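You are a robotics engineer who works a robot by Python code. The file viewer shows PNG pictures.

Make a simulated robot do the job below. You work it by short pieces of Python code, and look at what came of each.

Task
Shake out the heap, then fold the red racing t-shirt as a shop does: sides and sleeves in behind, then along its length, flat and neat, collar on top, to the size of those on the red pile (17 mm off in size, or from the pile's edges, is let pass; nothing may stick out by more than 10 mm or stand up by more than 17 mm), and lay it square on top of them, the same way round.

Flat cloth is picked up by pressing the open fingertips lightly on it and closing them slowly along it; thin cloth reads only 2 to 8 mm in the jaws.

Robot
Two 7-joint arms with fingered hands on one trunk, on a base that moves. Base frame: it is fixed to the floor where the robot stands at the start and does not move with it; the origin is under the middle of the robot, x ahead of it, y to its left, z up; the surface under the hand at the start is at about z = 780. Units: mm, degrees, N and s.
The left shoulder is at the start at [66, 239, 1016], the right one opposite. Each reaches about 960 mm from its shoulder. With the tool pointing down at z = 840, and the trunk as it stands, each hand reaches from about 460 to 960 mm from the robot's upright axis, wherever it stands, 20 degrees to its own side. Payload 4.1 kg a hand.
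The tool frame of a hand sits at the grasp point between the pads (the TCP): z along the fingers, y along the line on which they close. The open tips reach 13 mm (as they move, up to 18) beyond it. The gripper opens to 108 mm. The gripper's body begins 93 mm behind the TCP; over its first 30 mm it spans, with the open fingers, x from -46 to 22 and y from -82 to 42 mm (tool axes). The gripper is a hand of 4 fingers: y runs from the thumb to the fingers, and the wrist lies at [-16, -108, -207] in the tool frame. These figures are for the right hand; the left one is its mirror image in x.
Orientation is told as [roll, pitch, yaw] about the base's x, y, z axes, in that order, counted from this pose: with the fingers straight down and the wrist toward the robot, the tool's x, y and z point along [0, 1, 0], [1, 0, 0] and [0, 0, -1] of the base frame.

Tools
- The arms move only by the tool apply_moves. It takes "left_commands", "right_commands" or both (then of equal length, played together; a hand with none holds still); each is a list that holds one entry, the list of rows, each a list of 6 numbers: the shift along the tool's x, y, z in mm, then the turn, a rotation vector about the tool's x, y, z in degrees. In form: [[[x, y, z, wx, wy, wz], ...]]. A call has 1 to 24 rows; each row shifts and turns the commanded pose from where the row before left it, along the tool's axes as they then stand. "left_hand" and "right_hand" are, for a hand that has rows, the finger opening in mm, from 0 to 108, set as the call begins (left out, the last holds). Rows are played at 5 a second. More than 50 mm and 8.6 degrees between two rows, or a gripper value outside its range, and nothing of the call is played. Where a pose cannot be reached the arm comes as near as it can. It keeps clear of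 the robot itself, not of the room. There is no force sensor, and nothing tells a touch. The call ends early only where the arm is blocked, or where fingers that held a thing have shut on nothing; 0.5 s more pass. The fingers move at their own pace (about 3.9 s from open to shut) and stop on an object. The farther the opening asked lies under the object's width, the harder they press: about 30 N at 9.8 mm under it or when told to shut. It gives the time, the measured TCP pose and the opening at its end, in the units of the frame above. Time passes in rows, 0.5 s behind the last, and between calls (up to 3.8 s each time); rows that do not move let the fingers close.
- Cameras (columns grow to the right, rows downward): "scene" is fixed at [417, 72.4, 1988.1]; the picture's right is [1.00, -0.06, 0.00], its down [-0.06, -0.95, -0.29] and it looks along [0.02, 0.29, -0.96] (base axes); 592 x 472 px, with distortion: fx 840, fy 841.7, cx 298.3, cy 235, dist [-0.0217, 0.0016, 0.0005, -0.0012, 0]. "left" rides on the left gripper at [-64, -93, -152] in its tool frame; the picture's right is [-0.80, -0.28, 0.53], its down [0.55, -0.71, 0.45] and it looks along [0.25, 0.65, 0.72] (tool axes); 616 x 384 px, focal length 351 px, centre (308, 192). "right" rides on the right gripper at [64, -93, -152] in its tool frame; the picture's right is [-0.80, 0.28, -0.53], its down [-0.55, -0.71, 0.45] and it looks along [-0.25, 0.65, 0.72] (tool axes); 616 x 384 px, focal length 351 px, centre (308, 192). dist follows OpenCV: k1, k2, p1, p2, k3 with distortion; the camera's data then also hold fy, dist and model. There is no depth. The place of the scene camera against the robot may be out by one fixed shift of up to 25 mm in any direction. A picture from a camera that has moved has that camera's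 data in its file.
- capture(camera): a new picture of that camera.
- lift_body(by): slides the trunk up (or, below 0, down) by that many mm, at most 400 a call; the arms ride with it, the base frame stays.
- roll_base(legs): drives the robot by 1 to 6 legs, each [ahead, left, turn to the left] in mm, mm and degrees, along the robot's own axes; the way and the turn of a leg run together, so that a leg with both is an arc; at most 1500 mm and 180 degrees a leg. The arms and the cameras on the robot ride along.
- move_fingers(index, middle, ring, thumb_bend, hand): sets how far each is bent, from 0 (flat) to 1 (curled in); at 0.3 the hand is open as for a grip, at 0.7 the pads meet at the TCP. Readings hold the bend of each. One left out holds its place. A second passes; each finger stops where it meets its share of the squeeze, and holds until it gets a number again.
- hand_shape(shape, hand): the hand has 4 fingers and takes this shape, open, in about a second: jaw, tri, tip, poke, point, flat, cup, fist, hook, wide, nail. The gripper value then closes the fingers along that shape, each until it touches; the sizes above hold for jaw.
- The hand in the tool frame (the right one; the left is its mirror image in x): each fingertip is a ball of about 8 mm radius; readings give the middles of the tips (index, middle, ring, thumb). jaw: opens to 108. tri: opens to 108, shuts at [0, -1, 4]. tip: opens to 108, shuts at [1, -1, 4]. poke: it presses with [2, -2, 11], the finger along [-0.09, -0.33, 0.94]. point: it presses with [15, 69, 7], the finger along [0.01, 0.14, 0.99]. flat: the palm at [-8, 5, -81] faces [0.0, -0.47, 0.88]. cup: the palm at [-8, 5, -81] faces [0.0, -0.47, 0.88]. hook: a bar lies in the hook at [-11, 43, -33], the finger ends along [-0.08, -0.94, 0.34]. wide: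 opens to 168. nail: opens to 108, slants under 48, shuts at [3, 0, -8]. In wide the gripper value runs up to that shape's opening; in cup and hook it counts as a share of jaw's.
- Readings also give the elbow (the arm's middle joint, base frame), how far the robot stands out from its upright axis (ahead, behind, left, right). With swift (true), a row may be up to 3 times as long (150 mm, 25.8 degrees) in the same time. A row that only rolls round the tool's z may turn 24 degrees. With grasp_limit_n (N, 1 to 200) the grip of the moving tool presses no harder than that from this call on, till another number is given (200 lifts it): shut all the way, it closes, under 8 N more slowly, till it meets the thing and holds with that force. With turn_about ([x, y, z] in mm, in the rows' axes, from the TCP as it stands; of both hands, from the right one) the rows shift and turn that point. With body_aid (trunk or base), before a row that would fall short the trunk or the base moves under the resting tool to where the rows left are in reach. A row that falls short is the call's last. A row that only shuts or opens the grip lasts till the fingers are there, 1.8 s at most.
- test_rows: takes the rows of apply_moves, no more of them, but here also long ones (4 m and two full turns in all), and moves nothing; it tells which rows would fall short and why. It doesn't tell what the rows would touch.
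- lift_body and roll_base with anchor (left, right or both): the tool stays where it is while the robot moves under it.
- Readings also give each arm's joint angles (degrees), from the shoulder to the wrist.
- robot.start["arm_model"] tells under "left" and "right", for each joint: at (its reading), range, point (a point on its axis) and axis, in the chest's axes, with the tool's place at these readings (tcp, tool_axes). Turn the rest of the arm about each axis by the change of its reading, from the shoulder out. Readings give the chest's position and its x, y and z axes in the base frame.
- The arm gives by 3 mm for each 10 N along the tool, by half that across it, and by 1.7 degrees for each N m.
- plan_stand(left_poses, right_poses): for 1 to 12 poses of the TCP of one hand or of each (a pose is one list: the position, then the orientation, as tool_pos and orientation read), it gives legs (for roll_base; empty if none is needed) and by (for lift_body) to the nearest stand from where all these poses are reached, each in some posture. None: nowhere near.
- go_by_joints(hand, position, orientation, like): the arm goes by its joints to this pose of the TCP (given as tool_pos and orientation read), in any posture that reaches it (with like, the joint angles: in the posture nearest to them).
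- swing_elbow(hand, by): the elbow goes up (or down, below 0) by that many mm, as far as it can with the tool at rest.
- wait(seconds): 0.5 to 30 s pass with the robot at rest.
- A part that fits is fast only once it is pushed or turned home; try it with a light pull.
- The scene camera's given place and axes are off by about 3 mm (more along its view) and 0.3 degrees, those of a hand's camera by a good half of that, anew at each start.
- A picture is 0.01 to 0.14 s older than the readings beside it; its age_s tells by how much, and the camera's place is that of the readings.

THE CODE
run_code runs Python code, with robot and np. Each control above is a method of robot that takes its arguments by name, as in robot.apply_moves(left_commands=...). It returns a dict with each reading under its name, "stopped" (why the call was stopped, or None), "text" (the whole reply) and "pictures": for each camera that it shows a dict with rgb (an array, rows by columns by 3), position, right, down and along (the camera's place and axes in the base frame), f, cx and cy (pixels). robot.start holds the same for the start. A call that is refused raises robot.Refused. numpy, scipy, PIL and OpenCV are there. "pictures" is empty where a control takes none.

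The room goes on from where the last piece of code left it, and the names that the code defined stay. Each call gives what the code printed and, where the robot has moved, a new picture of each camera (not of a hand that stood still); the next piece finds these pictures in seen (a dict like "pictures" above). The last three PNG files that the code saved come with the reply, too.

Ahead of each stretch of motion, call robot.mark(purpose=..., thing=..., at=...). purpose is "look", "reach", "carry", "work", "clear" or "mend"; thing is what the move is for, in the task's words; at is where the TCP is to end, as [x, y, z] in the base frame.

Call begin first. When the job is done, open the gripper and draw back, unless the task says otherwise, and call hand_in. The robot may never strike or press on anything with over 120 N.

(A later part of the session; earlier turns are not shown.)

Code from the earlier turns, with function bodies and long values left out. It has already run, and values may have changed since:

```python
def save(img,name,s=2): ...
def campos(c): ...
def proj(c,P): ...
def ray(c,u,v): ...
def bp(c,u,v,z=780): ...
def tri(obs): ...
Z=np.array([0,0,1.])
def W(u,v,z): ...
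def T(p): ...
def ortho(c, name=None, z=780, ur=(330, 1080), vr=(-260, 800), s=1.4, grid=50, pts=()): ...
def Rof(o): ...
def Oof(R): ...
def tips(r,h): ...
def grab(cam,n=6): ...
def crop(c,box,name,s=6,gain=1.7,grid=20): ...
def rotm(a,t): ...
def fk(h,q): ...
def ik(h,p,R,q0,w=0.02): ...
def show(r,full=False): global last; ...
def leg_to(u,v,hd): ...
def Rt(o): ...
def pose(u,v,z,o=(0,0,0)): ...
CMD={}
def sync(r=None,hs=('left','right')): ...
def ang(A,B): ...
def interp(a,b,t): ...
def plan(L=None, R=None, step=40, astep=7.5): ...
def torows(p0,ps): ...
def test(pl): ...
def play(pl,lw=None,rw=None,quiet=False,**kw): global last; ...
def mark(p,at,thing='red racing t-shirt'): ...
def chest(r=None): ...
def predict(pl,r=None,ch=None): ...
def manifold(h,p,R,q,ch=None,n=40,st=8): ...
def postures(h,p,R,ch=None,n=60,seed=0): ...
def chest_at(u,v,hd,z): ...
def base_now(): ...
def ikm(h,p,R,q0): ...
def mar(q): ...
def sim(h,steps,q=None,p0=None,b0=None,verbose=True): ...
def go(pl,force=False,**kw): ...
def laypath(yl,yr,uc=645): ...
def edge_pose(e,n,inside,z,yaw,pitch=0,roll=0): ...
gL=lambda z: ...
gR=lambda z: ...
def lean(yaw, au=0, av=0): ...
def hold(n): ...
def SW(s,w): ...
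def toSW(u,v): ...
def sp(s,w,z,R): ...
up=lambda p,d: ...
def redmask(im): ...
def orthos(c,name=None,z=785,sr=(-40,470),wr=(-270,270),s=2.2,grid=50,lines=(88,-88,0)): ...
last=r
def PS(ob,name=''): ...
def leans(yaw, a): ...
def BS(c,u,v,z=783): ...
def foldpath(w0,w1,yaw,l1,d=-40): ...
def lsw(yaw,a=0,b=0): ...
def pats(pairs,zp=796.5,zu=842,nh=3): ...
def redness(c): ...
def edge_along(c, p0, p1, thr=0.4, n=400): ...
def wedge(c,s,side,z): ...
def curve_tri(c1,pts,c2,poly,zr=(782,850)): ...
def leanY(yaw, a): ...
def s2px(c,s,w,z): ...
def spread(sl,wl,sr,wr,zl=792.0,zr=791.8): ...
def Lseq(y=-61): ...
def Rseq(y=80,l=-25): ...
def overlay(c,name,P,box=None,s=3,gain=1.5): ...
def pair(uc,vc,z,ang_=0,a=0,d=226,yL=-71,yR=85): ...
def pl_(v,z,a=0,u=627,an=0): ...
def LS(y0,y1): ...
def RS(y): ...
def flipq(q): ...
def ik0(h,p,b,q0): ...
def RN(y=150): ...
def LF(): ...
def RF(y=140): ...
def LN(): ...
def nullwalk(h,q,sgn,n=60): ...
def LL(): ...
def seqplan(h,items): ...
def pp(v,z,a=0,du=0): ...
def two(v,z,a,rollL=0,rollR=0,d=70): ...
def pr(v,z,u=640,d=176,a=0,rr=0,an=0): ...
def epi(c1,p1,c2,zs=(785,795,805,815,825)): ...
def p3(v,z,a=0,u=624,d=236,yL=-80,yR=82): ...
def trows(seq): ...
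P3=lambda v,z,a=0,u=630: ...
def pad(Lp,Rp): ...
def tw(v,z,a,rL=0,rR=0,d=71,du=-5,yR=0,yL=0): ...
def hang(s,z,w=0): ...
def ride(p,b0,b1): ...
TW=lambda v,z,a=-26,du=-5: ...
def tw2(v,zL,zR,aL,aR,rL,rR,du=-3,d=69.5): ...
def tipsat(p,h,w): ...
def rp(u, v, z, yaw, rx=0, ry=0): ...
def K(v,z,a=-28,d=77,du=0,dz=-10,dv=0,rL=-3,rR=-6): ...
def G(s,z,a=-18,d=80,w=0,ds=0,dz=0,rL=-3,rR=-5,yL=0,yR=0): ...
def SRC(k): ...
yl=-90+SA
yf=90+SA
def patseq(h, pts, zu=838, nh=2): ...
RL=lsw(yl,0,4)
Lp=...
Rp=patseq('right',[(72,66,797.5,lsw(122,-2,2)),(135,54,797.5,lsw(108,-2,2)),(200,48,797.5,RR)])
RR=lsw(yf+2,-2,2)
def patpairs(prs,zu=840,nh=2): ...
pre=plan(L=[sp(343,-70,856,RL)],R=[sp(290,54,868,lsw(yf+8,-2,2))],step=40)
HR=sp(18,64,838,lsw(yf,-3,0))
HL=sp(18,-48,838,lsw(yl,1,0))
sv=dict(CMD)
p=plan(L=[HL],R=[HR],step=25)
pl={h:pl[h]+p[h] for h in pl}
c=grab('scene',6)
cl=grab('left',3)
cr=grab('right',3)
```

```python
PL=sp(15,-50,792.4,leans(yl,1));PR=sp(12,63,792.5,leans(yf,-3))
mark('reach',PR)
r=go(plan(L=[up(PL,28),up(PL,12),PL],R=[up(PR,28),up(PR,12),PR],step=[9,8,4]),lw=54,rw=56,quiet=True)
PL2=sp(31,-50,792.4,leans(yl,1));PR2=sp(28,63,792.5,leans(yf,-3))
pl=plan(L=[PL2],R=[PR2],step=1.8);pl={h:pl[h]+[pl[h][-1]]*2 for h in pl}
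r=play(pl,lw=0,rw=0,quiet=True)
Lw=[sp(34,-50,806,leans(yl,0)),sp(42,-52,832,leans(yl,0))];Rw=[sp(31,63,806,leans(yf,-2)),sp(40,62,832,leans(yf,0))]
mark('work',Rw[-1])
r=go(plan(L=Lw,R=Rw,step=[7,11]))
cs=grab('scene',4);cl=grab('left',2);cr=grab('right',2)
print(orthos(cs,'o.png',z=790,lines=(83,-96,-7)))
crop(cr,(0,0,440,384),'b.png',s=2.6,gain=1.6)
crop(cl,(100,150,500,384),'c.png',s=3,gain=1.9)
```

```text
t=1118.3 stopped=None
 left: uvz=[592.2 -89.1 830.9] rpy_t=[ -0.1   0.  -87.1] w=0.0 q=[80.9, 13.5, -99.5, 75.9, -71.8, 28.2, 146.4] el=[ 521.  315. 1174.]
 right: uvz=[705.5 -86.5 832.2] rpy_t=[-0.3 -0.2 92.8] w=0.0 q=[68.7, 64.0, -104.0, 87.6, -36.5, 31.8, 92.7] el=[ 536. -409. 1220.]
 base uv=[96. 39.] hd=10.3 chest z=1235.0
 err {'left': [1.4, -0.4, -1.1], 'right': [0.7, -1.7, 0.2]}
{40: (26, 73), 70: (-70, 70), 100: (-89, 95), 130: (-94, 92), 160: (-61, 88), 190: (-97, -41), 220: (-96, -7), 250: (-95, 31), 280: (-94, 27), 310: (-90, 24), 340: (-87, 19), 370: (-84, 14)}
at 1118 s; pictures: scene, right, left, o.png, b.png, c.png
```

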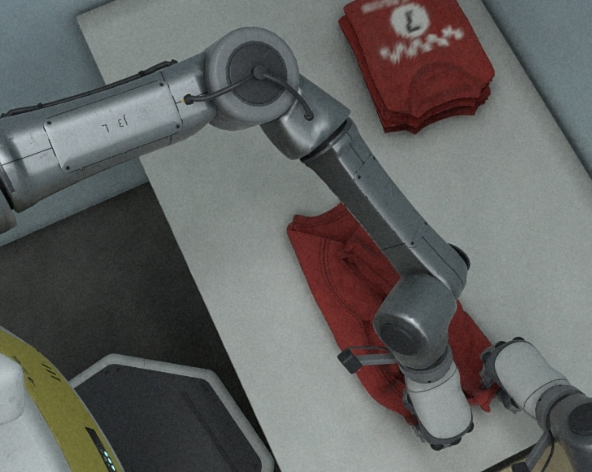

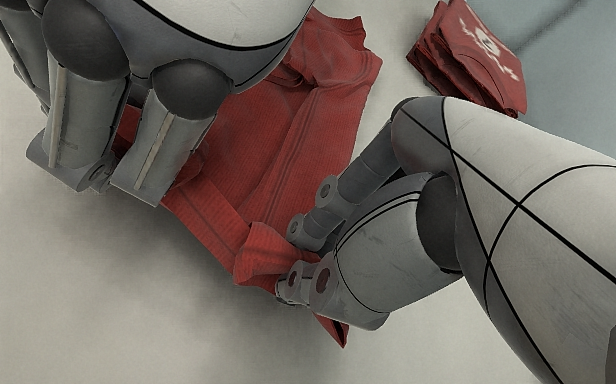

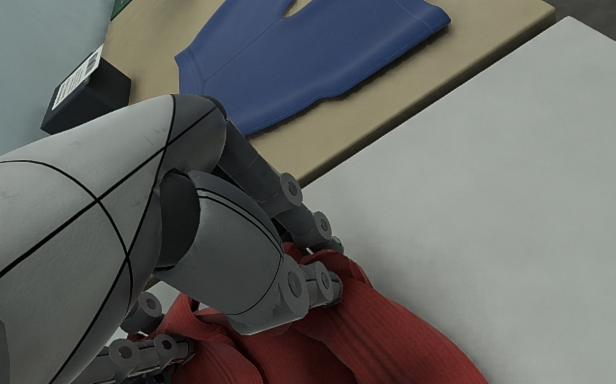

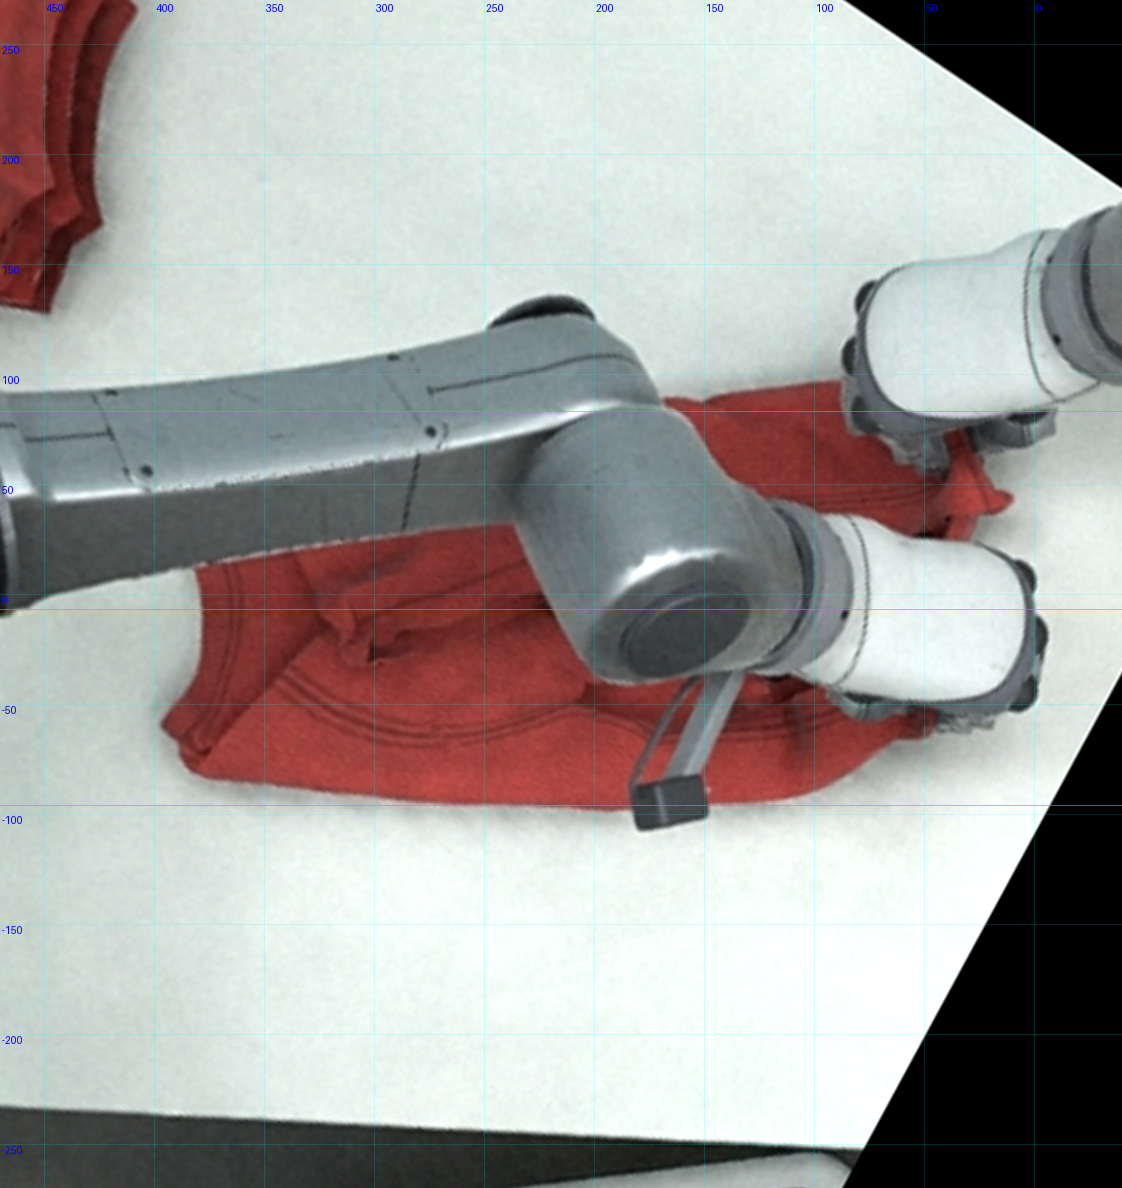

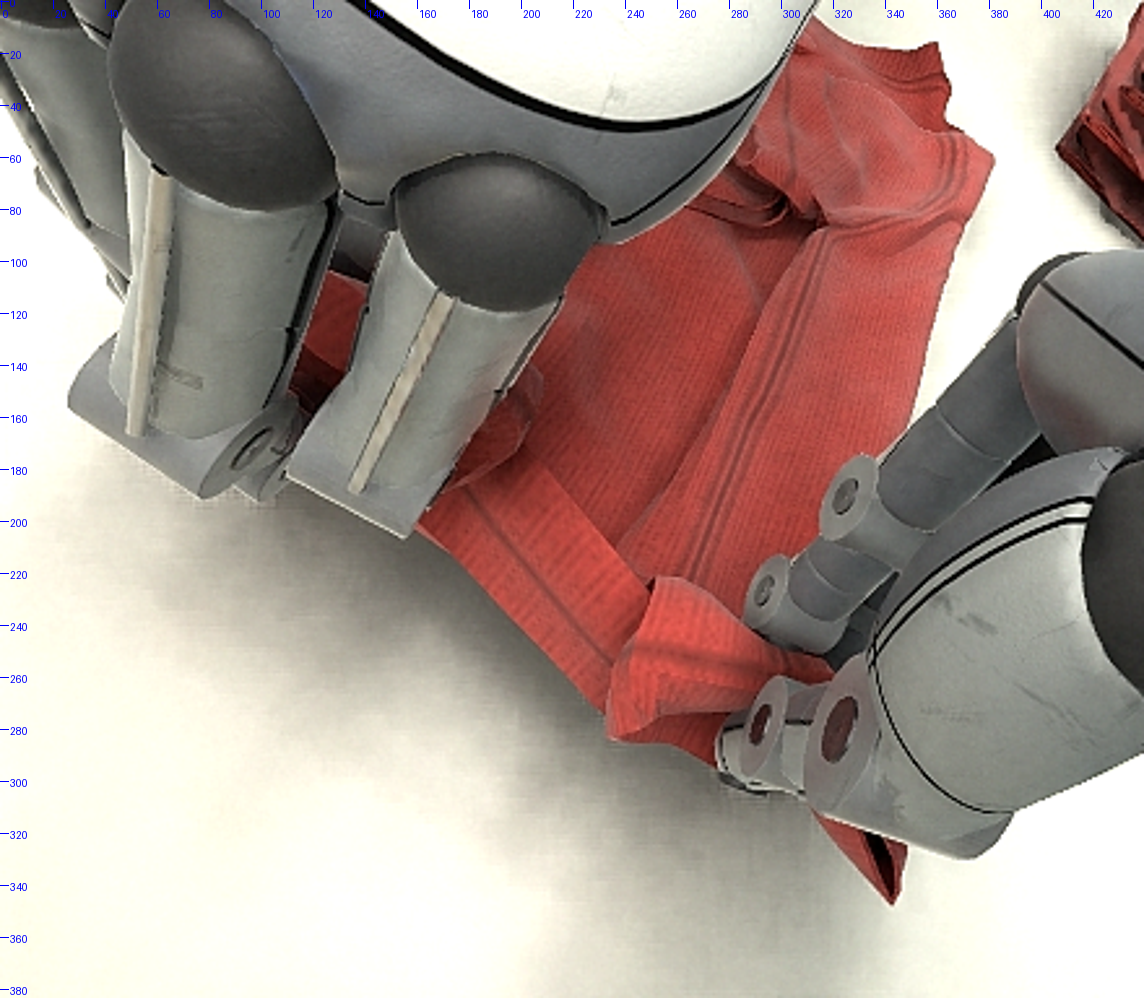

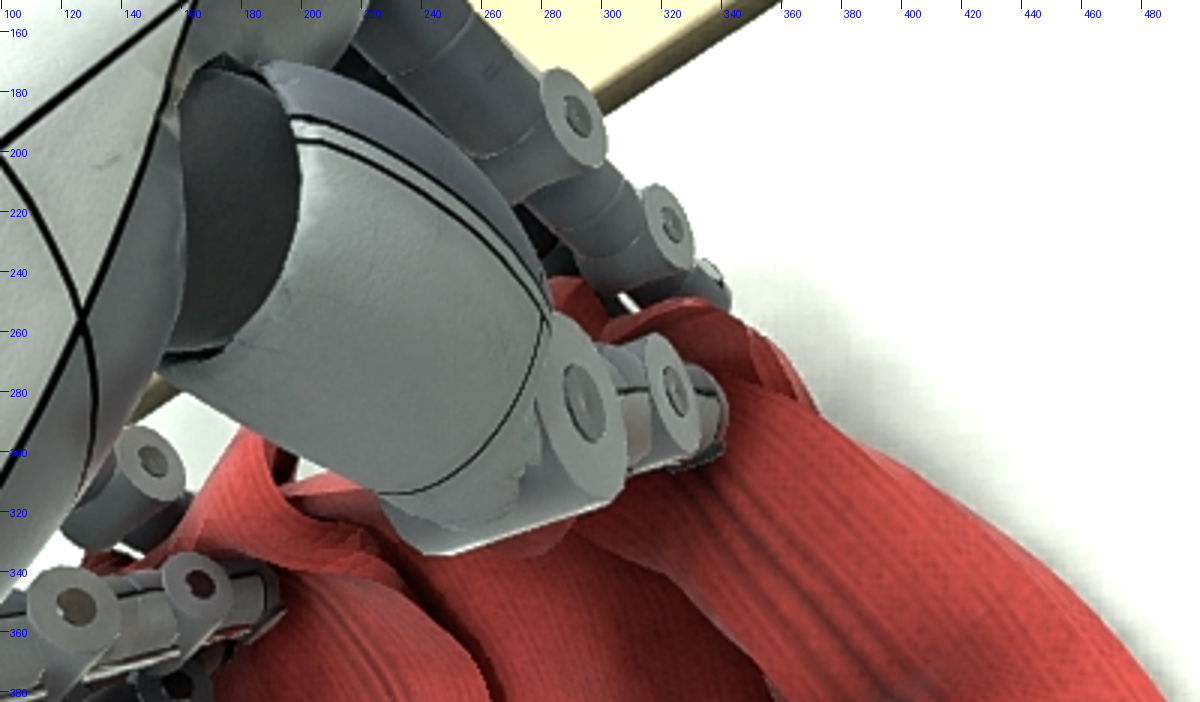

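```python
print([BS(cr,343,347,z) for z in (800,815,825)])
S=[(58,868,0),(88,898,1),(125,915,3),(168,920,6),(213,907,9),(248,881,12),(268,855,15)]
Lw=[];Rw=[]
for s,z,l in S:
    f=(s-41)/250
    Lw.append(sp(s-3*f,-52-15*f,z,leans(yl-3*f,l)));Rw.append(sp(s+2*f,62-15*f,z,leans(yf-3*f,l)))
pl=plan(L=Lw,R=Rw,step=[20,22,22,22,24,22,14]);predict(pl)
mark('work',Rw[-1])
r=go(pl)
cs=grab('scene',4);cl=grab('left',2);cr=grab('right',2)
print(orthos(cs,'a.png',z=797,sr=(80,480),wr=(-150,200),s=3,lines=(83,-96,-7)))
crop(cr,(0,0,440,384),'b.png',s=2.6,gain=1.6)
crop(cl,(100,100,520,384),'c.png',s=2.8,gain=1.9)
```

```text
[array([ 23., 119.]), array([ 17., 109.]), array([ 13., 103.])]
left q [ 55.  49. -81.  96. -57.  36. 105.] elbow [ 386.  549. 1113.] vmax 549.0 zmin 1113.0 err 0.0
right q [  97.   28. -125.   79.  -43.   25.  137.] elbow [ 614. -152. 1295.] vmax -152.0 zmin 1225.0 err 0.0
t=1122.7 stopped=None
 left: uvz=[566.1 132.9 853.3] rpy_t=[  1.  -14.9 -90. ] w=0.0 q=[56.2, 48.3, -82.3, 96.3, -57.6, 34.5, 105.3] el=[ 387.  550. 1116.]
 right: uvz=[679.4 142.6 855.1] rpy_t=[-1.  15.  90.3] w=0.0 q=[96.9, 29.3, -125.5, 80.5, -43.7, 24.2, 136.9] el=[ 610. -153. 1301.]
 base uv=[96. 39.] hd=10.3 chest z=1235.0
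 err {'left': [0.5, -0.6, -1.7], 'right': [0.2, -1.4, 0.1]}
{190: (-101, 86), 220: (-98, 85), 250: (-97, 85), 280: (-95, 57), 310: (-91, 50), 340: (-88, 60), 370: (-84, 81)}
at 1128 s; pictures: scene, right, left, a.png, b.png, c.png
```

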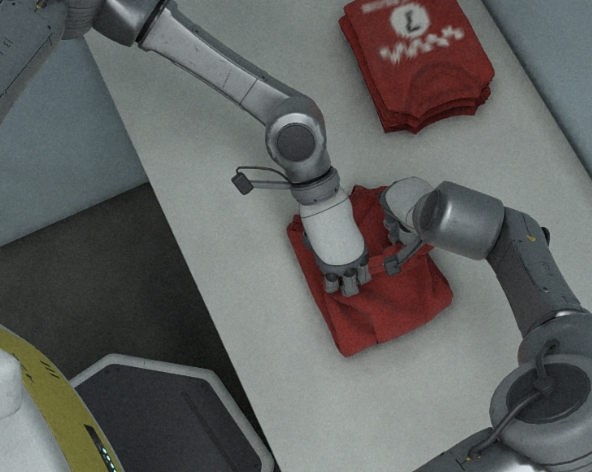

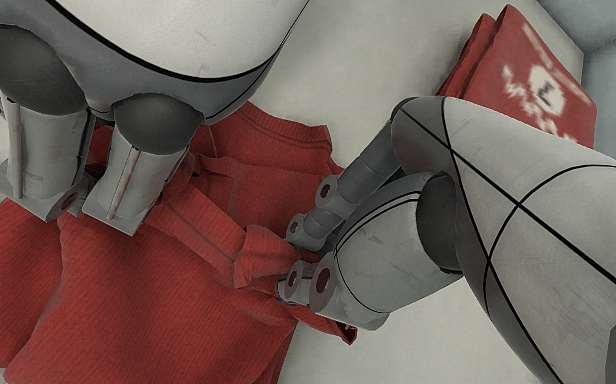

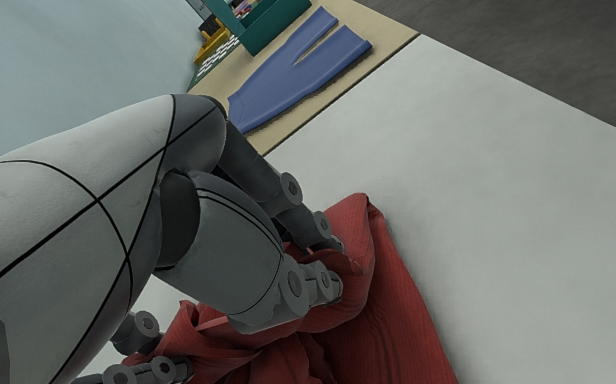

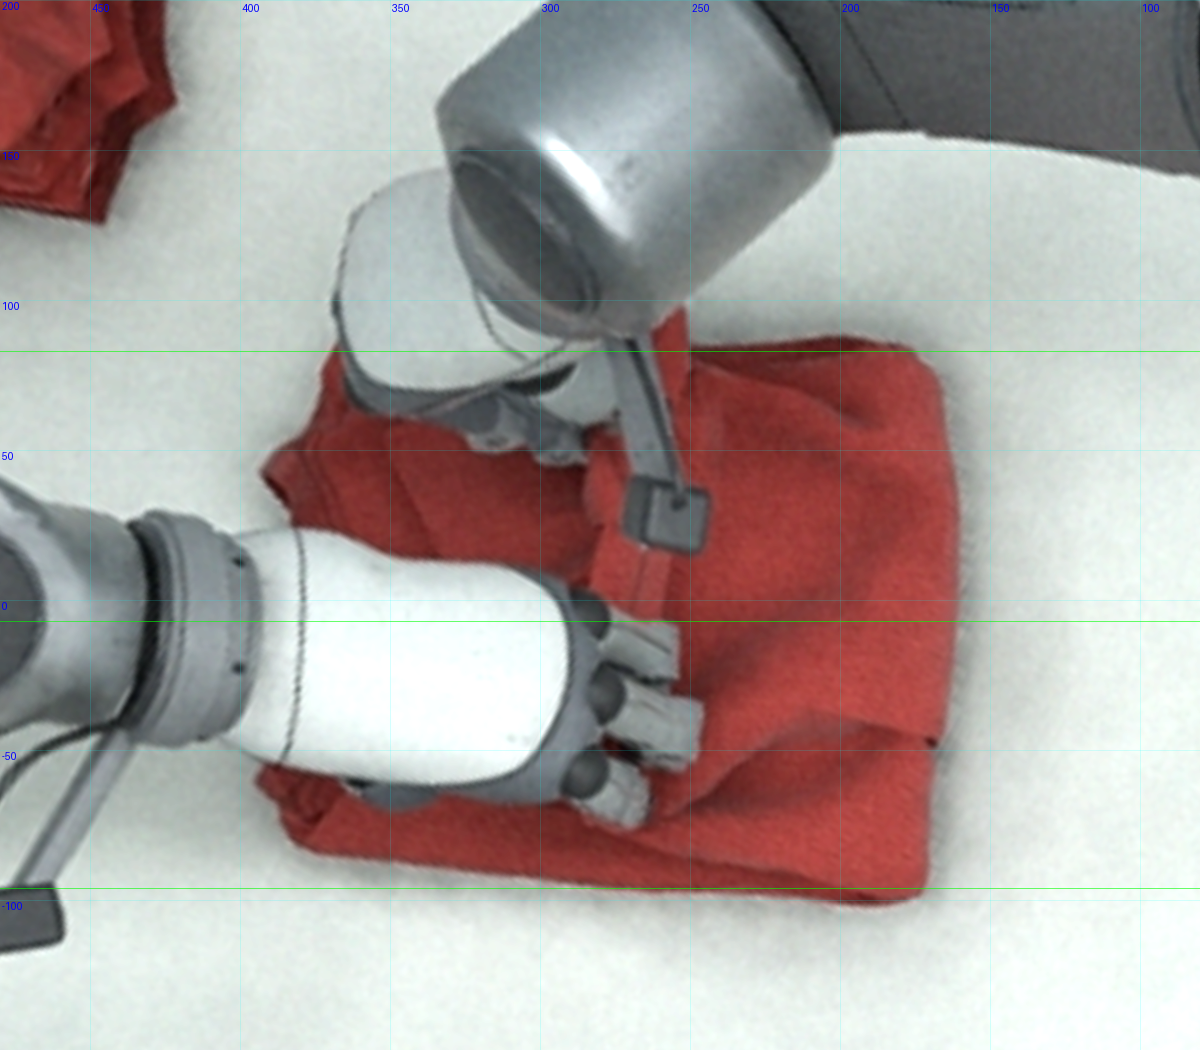

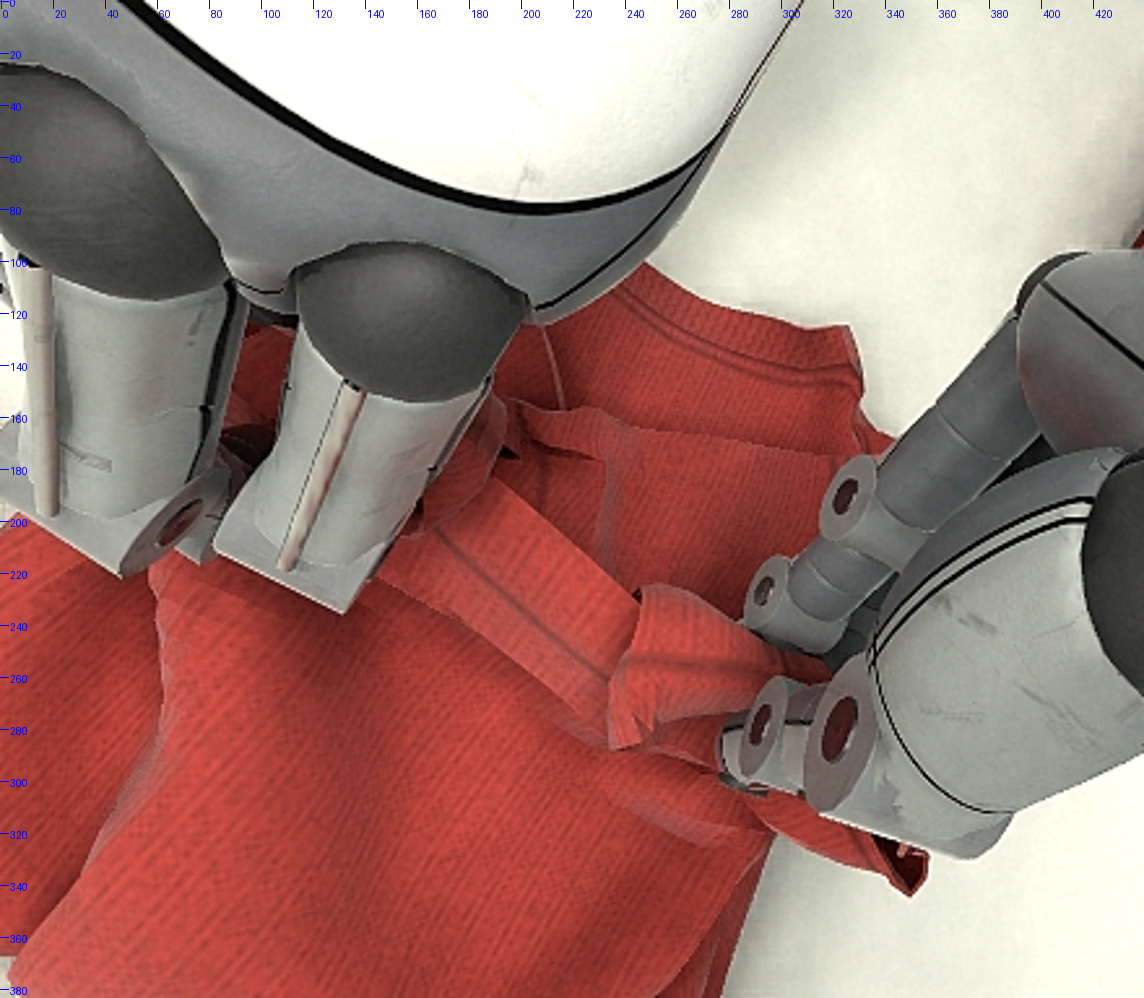

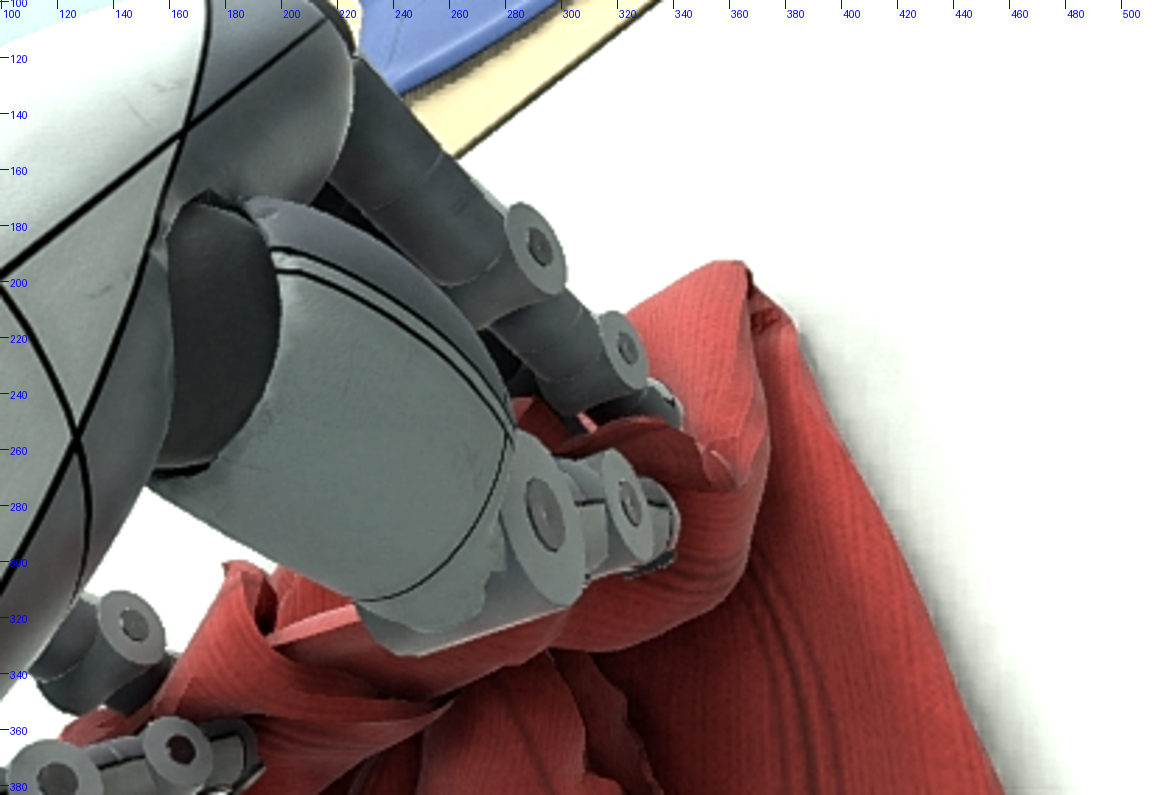

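```python
a=yl-3;b=yf-3
Lw=[sp(283,-68,839,leans(a,21)),sp(295,-68,822,leans(a,26))];Rw=[sp(288,47,839,leans(b,18)),sp(300,47,822,leans(b,21))]
pl=plan(L=Lw,R=Rw,step=[9,7]);predict(pl)
mark('work',Rw[-1])
r=go(pl)
cs=grab('scene',4);cl=grab('left',2);cr=grab('right',2)
print(orthos(cs,'a.png',z=797,sr=(80,480),wr=(-150,200),s=3,lines=(83,-96,-7)))
crop(cr,(0,0,440,384),'b.png',s=2.6,gain=1.6)
crop(cl,(100,100,520,384),'c.png',s=2.8,gain=1.9)
```

```text
left q [ 41.  48. -71.  90. -46.  43.  83.] elbow [ 327.  559. 1048.] vmax 560.0 zmin 1048.0 err 0.0
right q [  96.   19. -129.   70.  -42.   29.  141.] elbow [ 606.  -89. 1275.] vmax -89.0 zmin 1275.0 err 0.0
t=1130.8 stopped=None
 left: uvz=[561.7 162.9 820.8] rpy_t=[  1.4 -26.1 -90.3] w=0.0 q=[40.9, 47.9, -71.4, 90.0, -46.0, 42.1, 83.1] el=[ 325.  560. 1048.]
 right: uvz=[676.6 173.4 821.2] rpy_t=[-1.1 20.8 89.7] w=0.0 q=[96.7, 19.3, -129.0, 71.5, -41.9, 27.7, 140.6] el=[ 604.  -92. 1279.]
 base uv=[96. 39.] hd=10.3 chest z=1235.0
 err {'left': [0.1, -0.1, -1.2], 'right': [0.4, -0.7, -0.8]}
{190: (-104, 84), 220: (-99, 85), 250: (-98, 84), 280: (-96, 95), 310: (-91, 6), 340: (-88, 39), 370: (-84, 49)}
at 1131 s; pictures: scene, right, left, a.png, b.png, c.png
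```

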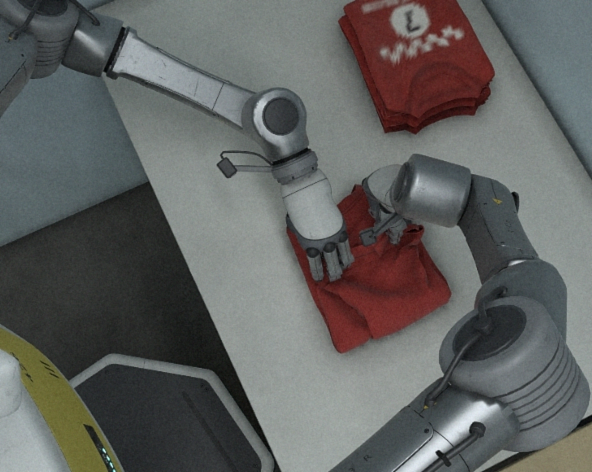

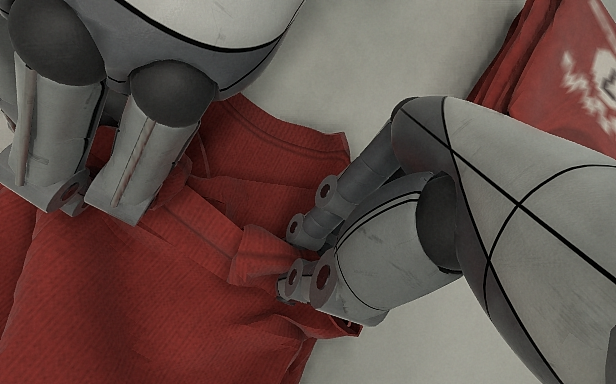

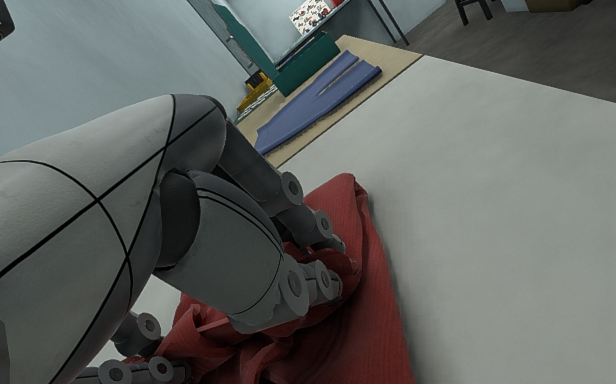

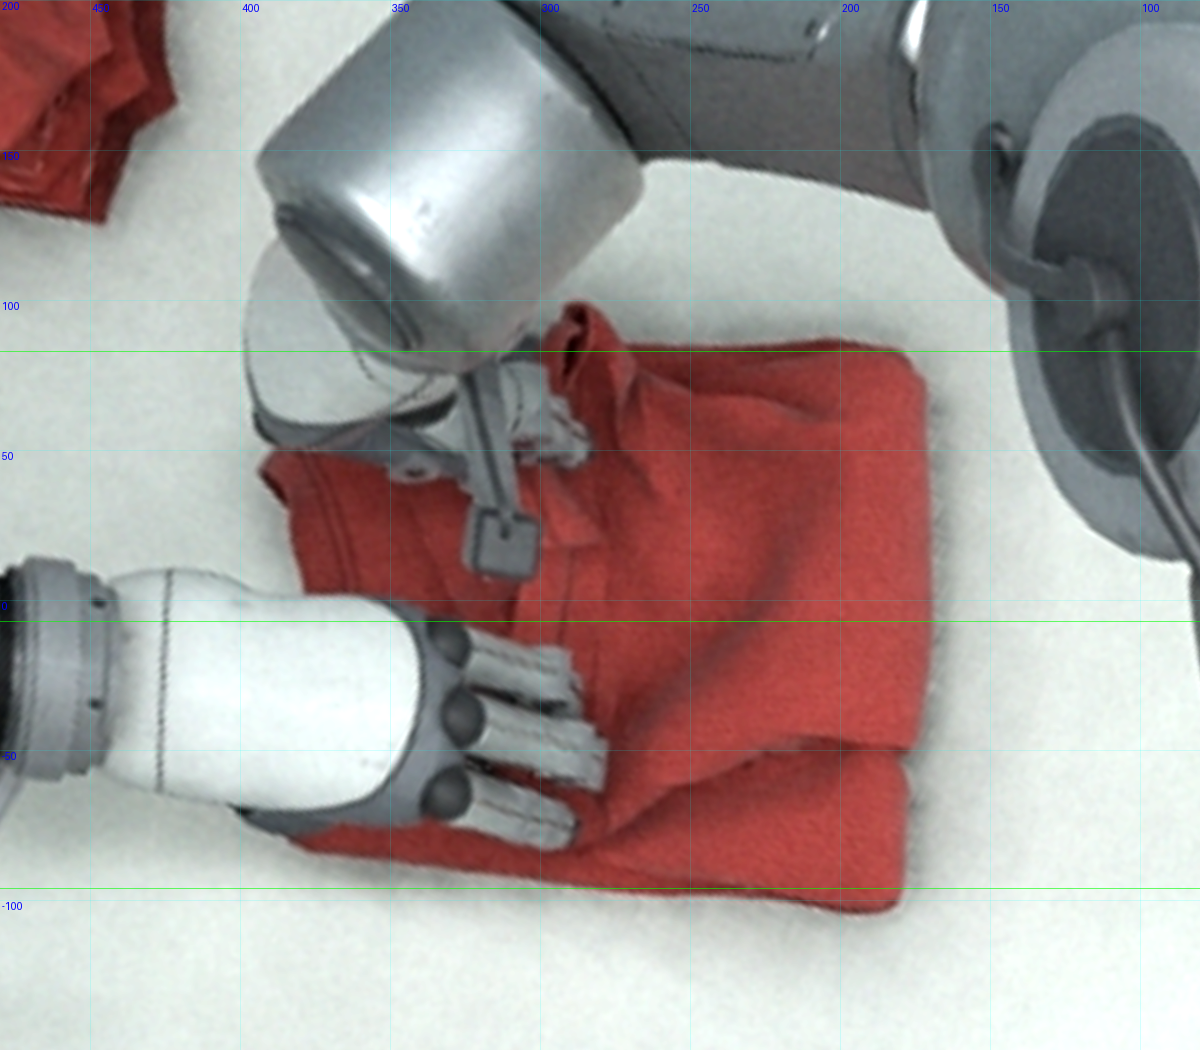

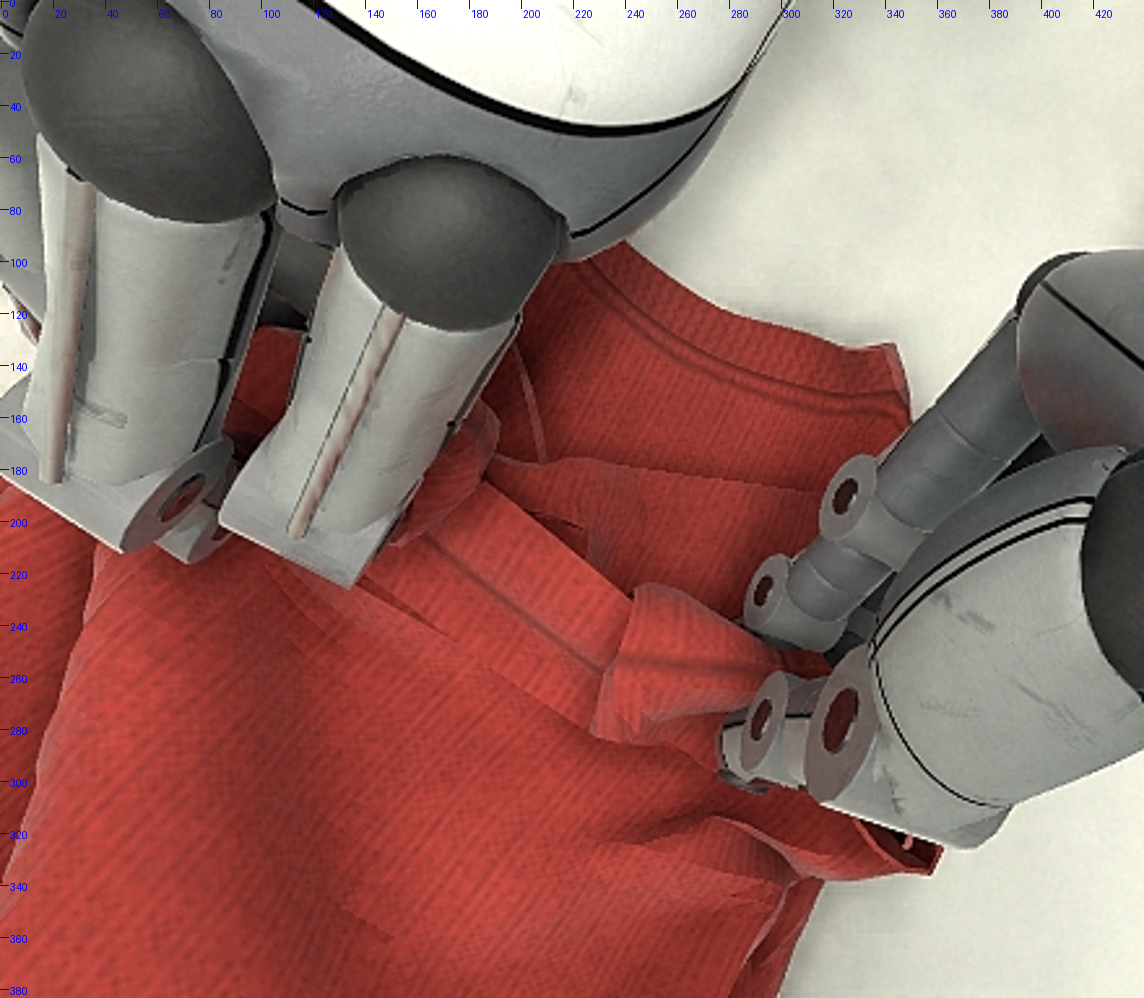

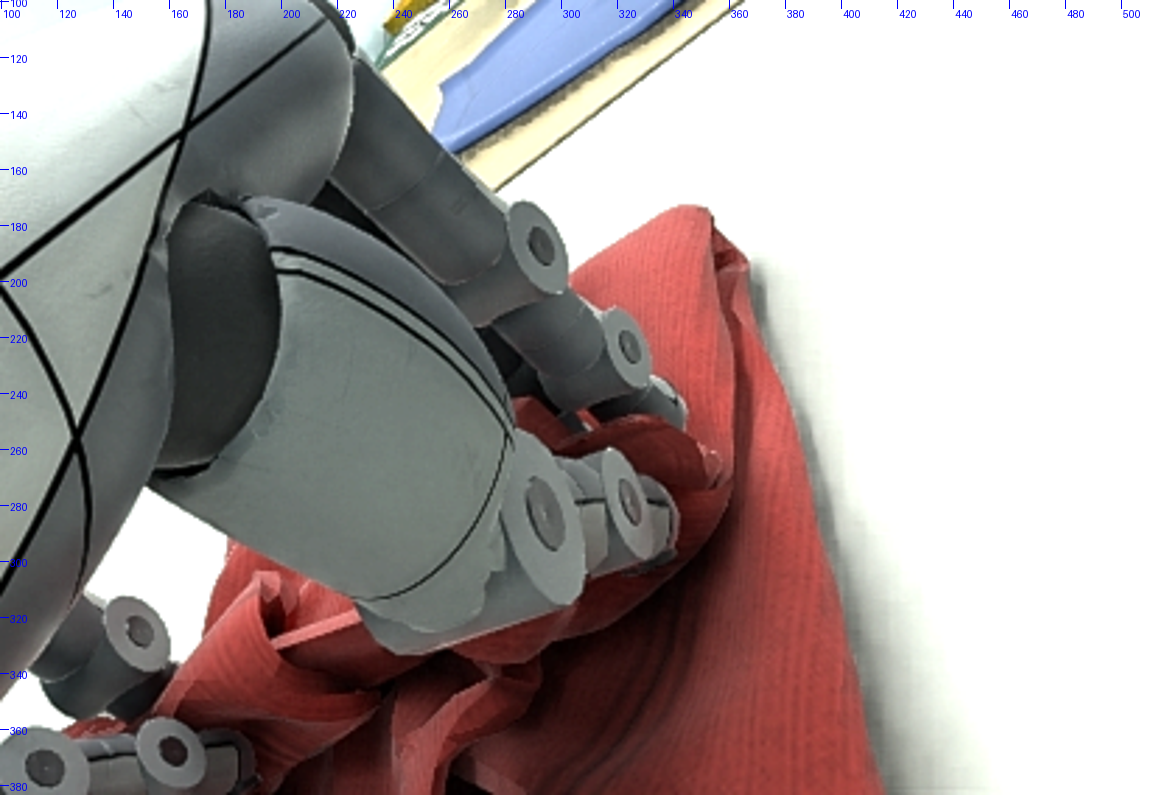

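```python
mark('work',sp(302,40,821,leans(b,20)))
go(plan(L=[sp(295,-67,821,leans(a,24))],R=[sp(302,40,821,leans(b,20))],step=4),quiet=True)
Lw=[sp(294,-67,821,leans(a,20)),sp(294,-67,821,leans(a,15)),sp(295,-67,821,leans(a,10)),sp(297,-67,821,leans(a,4))]+[sp(s,-66,z,leans(a,l)) for s,z,l in [(303,820,0),(311,819,-3),(320,818,-6),(329,818,-8),(338,817,-10),(347,817,-10),(353,824,-10),(354,840,-9),(348,858,-6)]]
Rw=[sp(300,40,820,leans(b,16)),sp(300,40,820,leans(b,12)),sp(301,40,820,leans(b,7)),sp(303,40,820,leans(b,2))]+[sp(s,w,z,leans(b,l)) for s,w,z,l in [(309,40,820,-1),(317,40,819,-4),(326,40,818,-7),(335,40,817,-9),(344,40,816,-10),(352,40,816,-10),(357,40,824,-10),(357,42,841,-9),(350,46,858,-6)]]
pl={'left':Lw,'right':Rw};predict(pl)
mark('clear',Rw[-1])
r=go(pl,lw=30,rw=30)
cs=grab('scene',4);cl=grab('left',2);cr=grab('right',2)
print(orthos(cs,'a.png',z=797,sr=(80,480),wr=(-150,200),s=3,lines=(83,-96,-7)))
crop(cr,(0,60,440,384),'b.png',s=2.7,gain=1.6)
crop(cl,(100,100,520,384),'c.png',s=2.8,gain=1.9)
```

```text
left q [ 71.  54. -94.  99. -70.  41. 123.] elbow [ 412.  558. 1206.] vmax 560.0 zmin 1072.0 err 0.0
right q [  81.   31. -107.   78.  -41.   18.  123.] elbow [ 613. -191. 1206.] vmax -114.0 zmin 1147.0 err 0.0
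t=1136.6 stopped=None
 left: uvz=[561.6 216.  857.2] rpy_t=[ -0.1   5.9 -90. ] w=30.2 q=[72.4, 53.6, -95.6, 99.6, -69.9, 39.4, 123.5] el=[ 411.  558. 1212.]
 right: uvz=[673.6 223.1 857.7] rpy_t=[-0.  -5.9 89.8] w=30.6 q=[82.1, 31.6, -108.3, 79.1, -40.1, 16.0, 122.9] el=[ 612. -192. 1214.]
 base uv=[96. 39.] hd=10.3 chest z=1235.0
 err {'left': [0.7, -0.0, -0.8], 'right': [1.0, -0.8, -0.3]}
{190: (-106, 81), 220: (-103, 83), 250: (-99, 84), 280: (-97, 75), 310: (-92, 78), 340: (-86, 52), 370: (-82, 67)}
at 1137 s; pictures: scene, right, left, a.png, b.png, c.png
```

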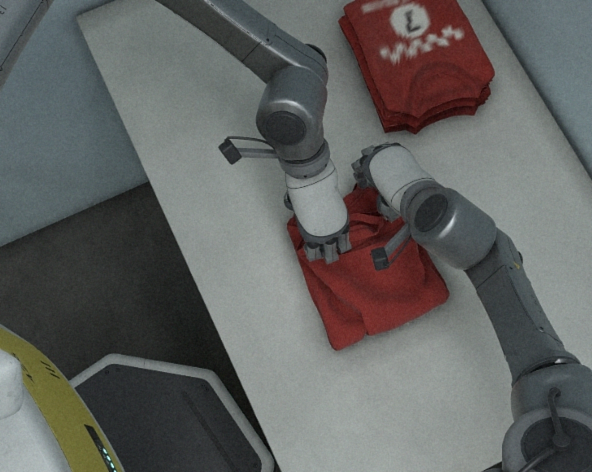

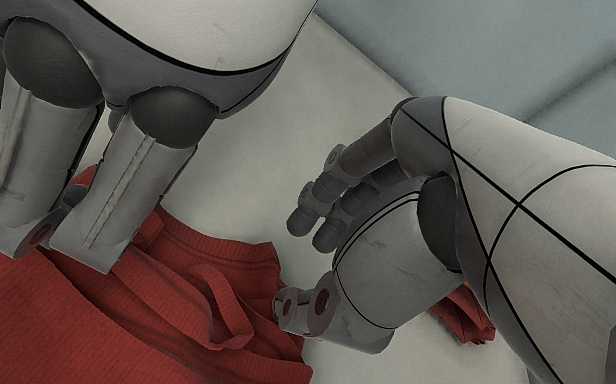

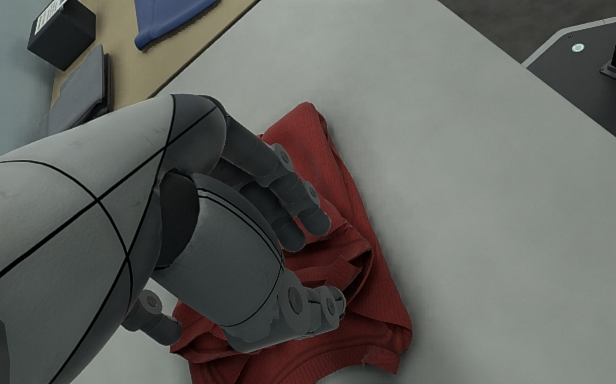

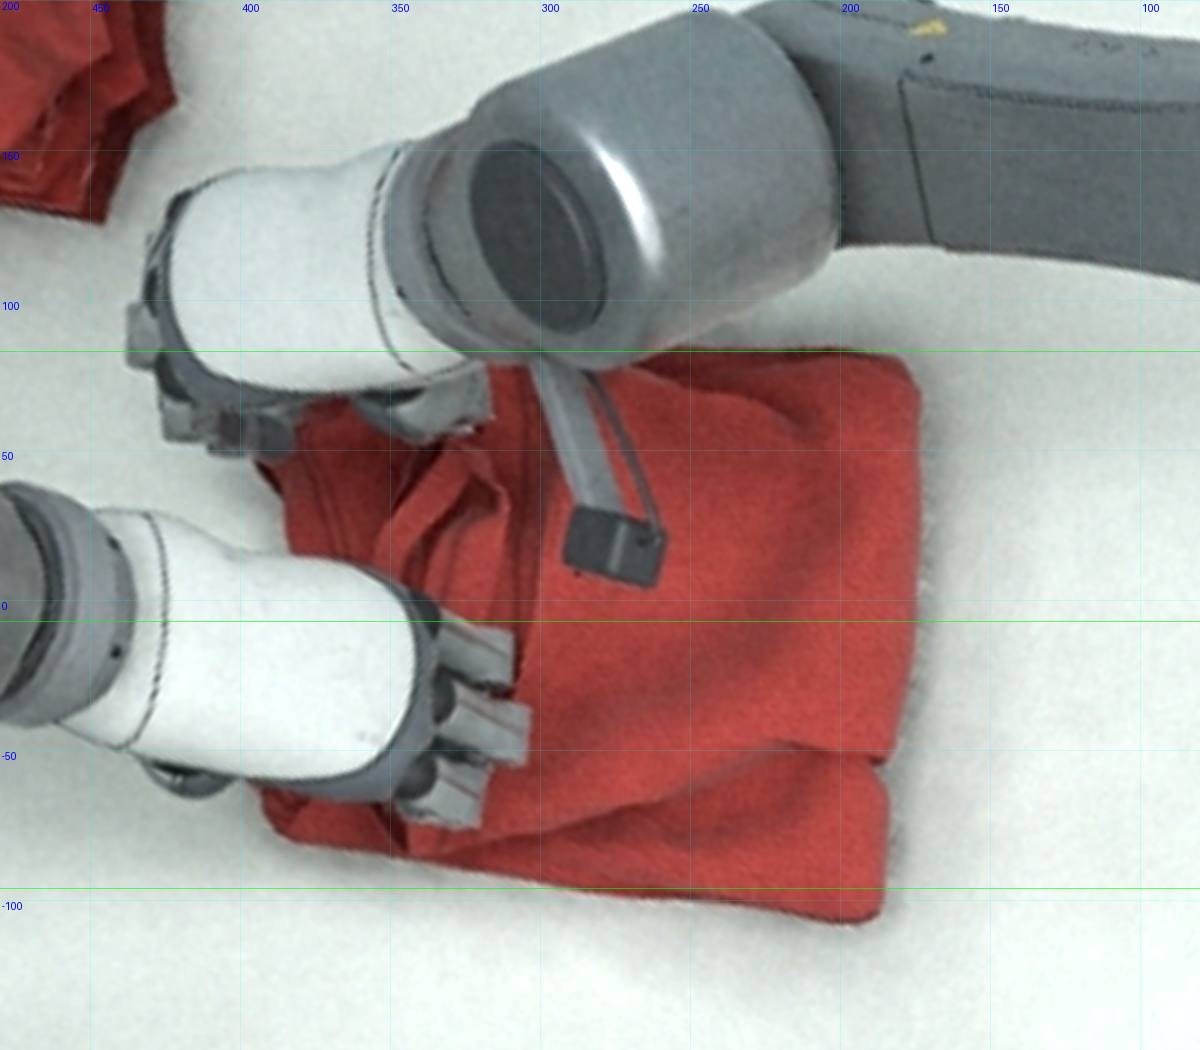

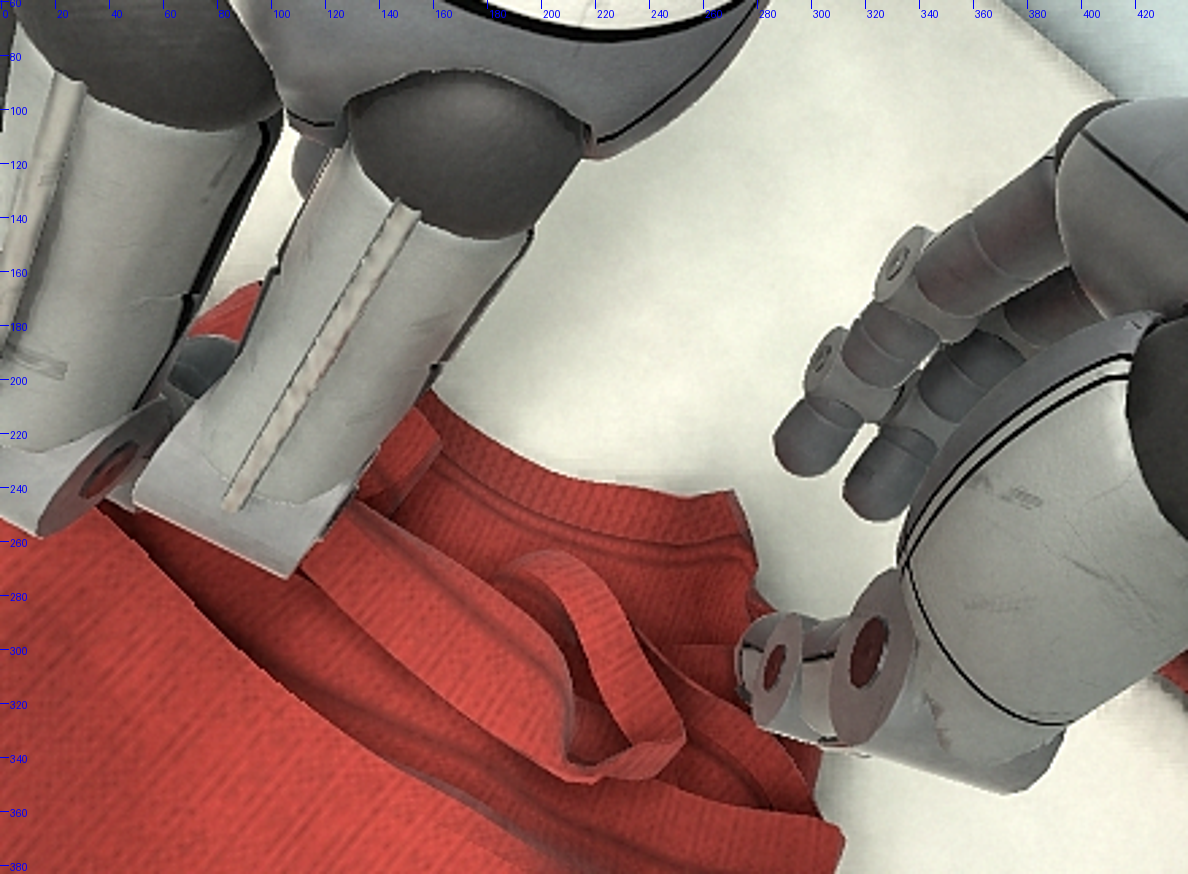

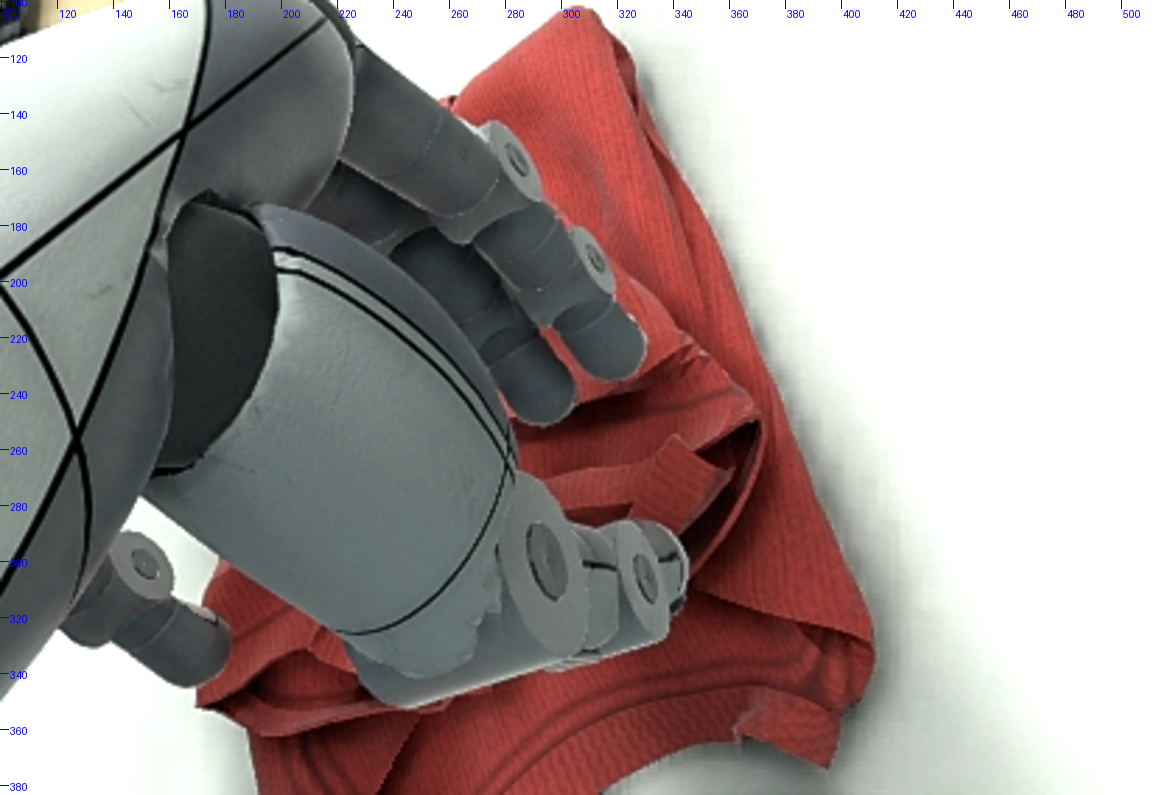

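```python
cs=grab('scene',10);cl=grab('left',6);cr=grab('right',6)
crop(cs,(280,170,430,290),'a.png',s=8,gain=1.9)
crop(cr,(20,170,330,384),'b.png',s=4,gain=1.9)
crop(cl,(160,190,430,384),'c.png',s=4.6,gain=2.2)
```

```text
at 1137 s; pictures: a.png, b.png, c.png
```

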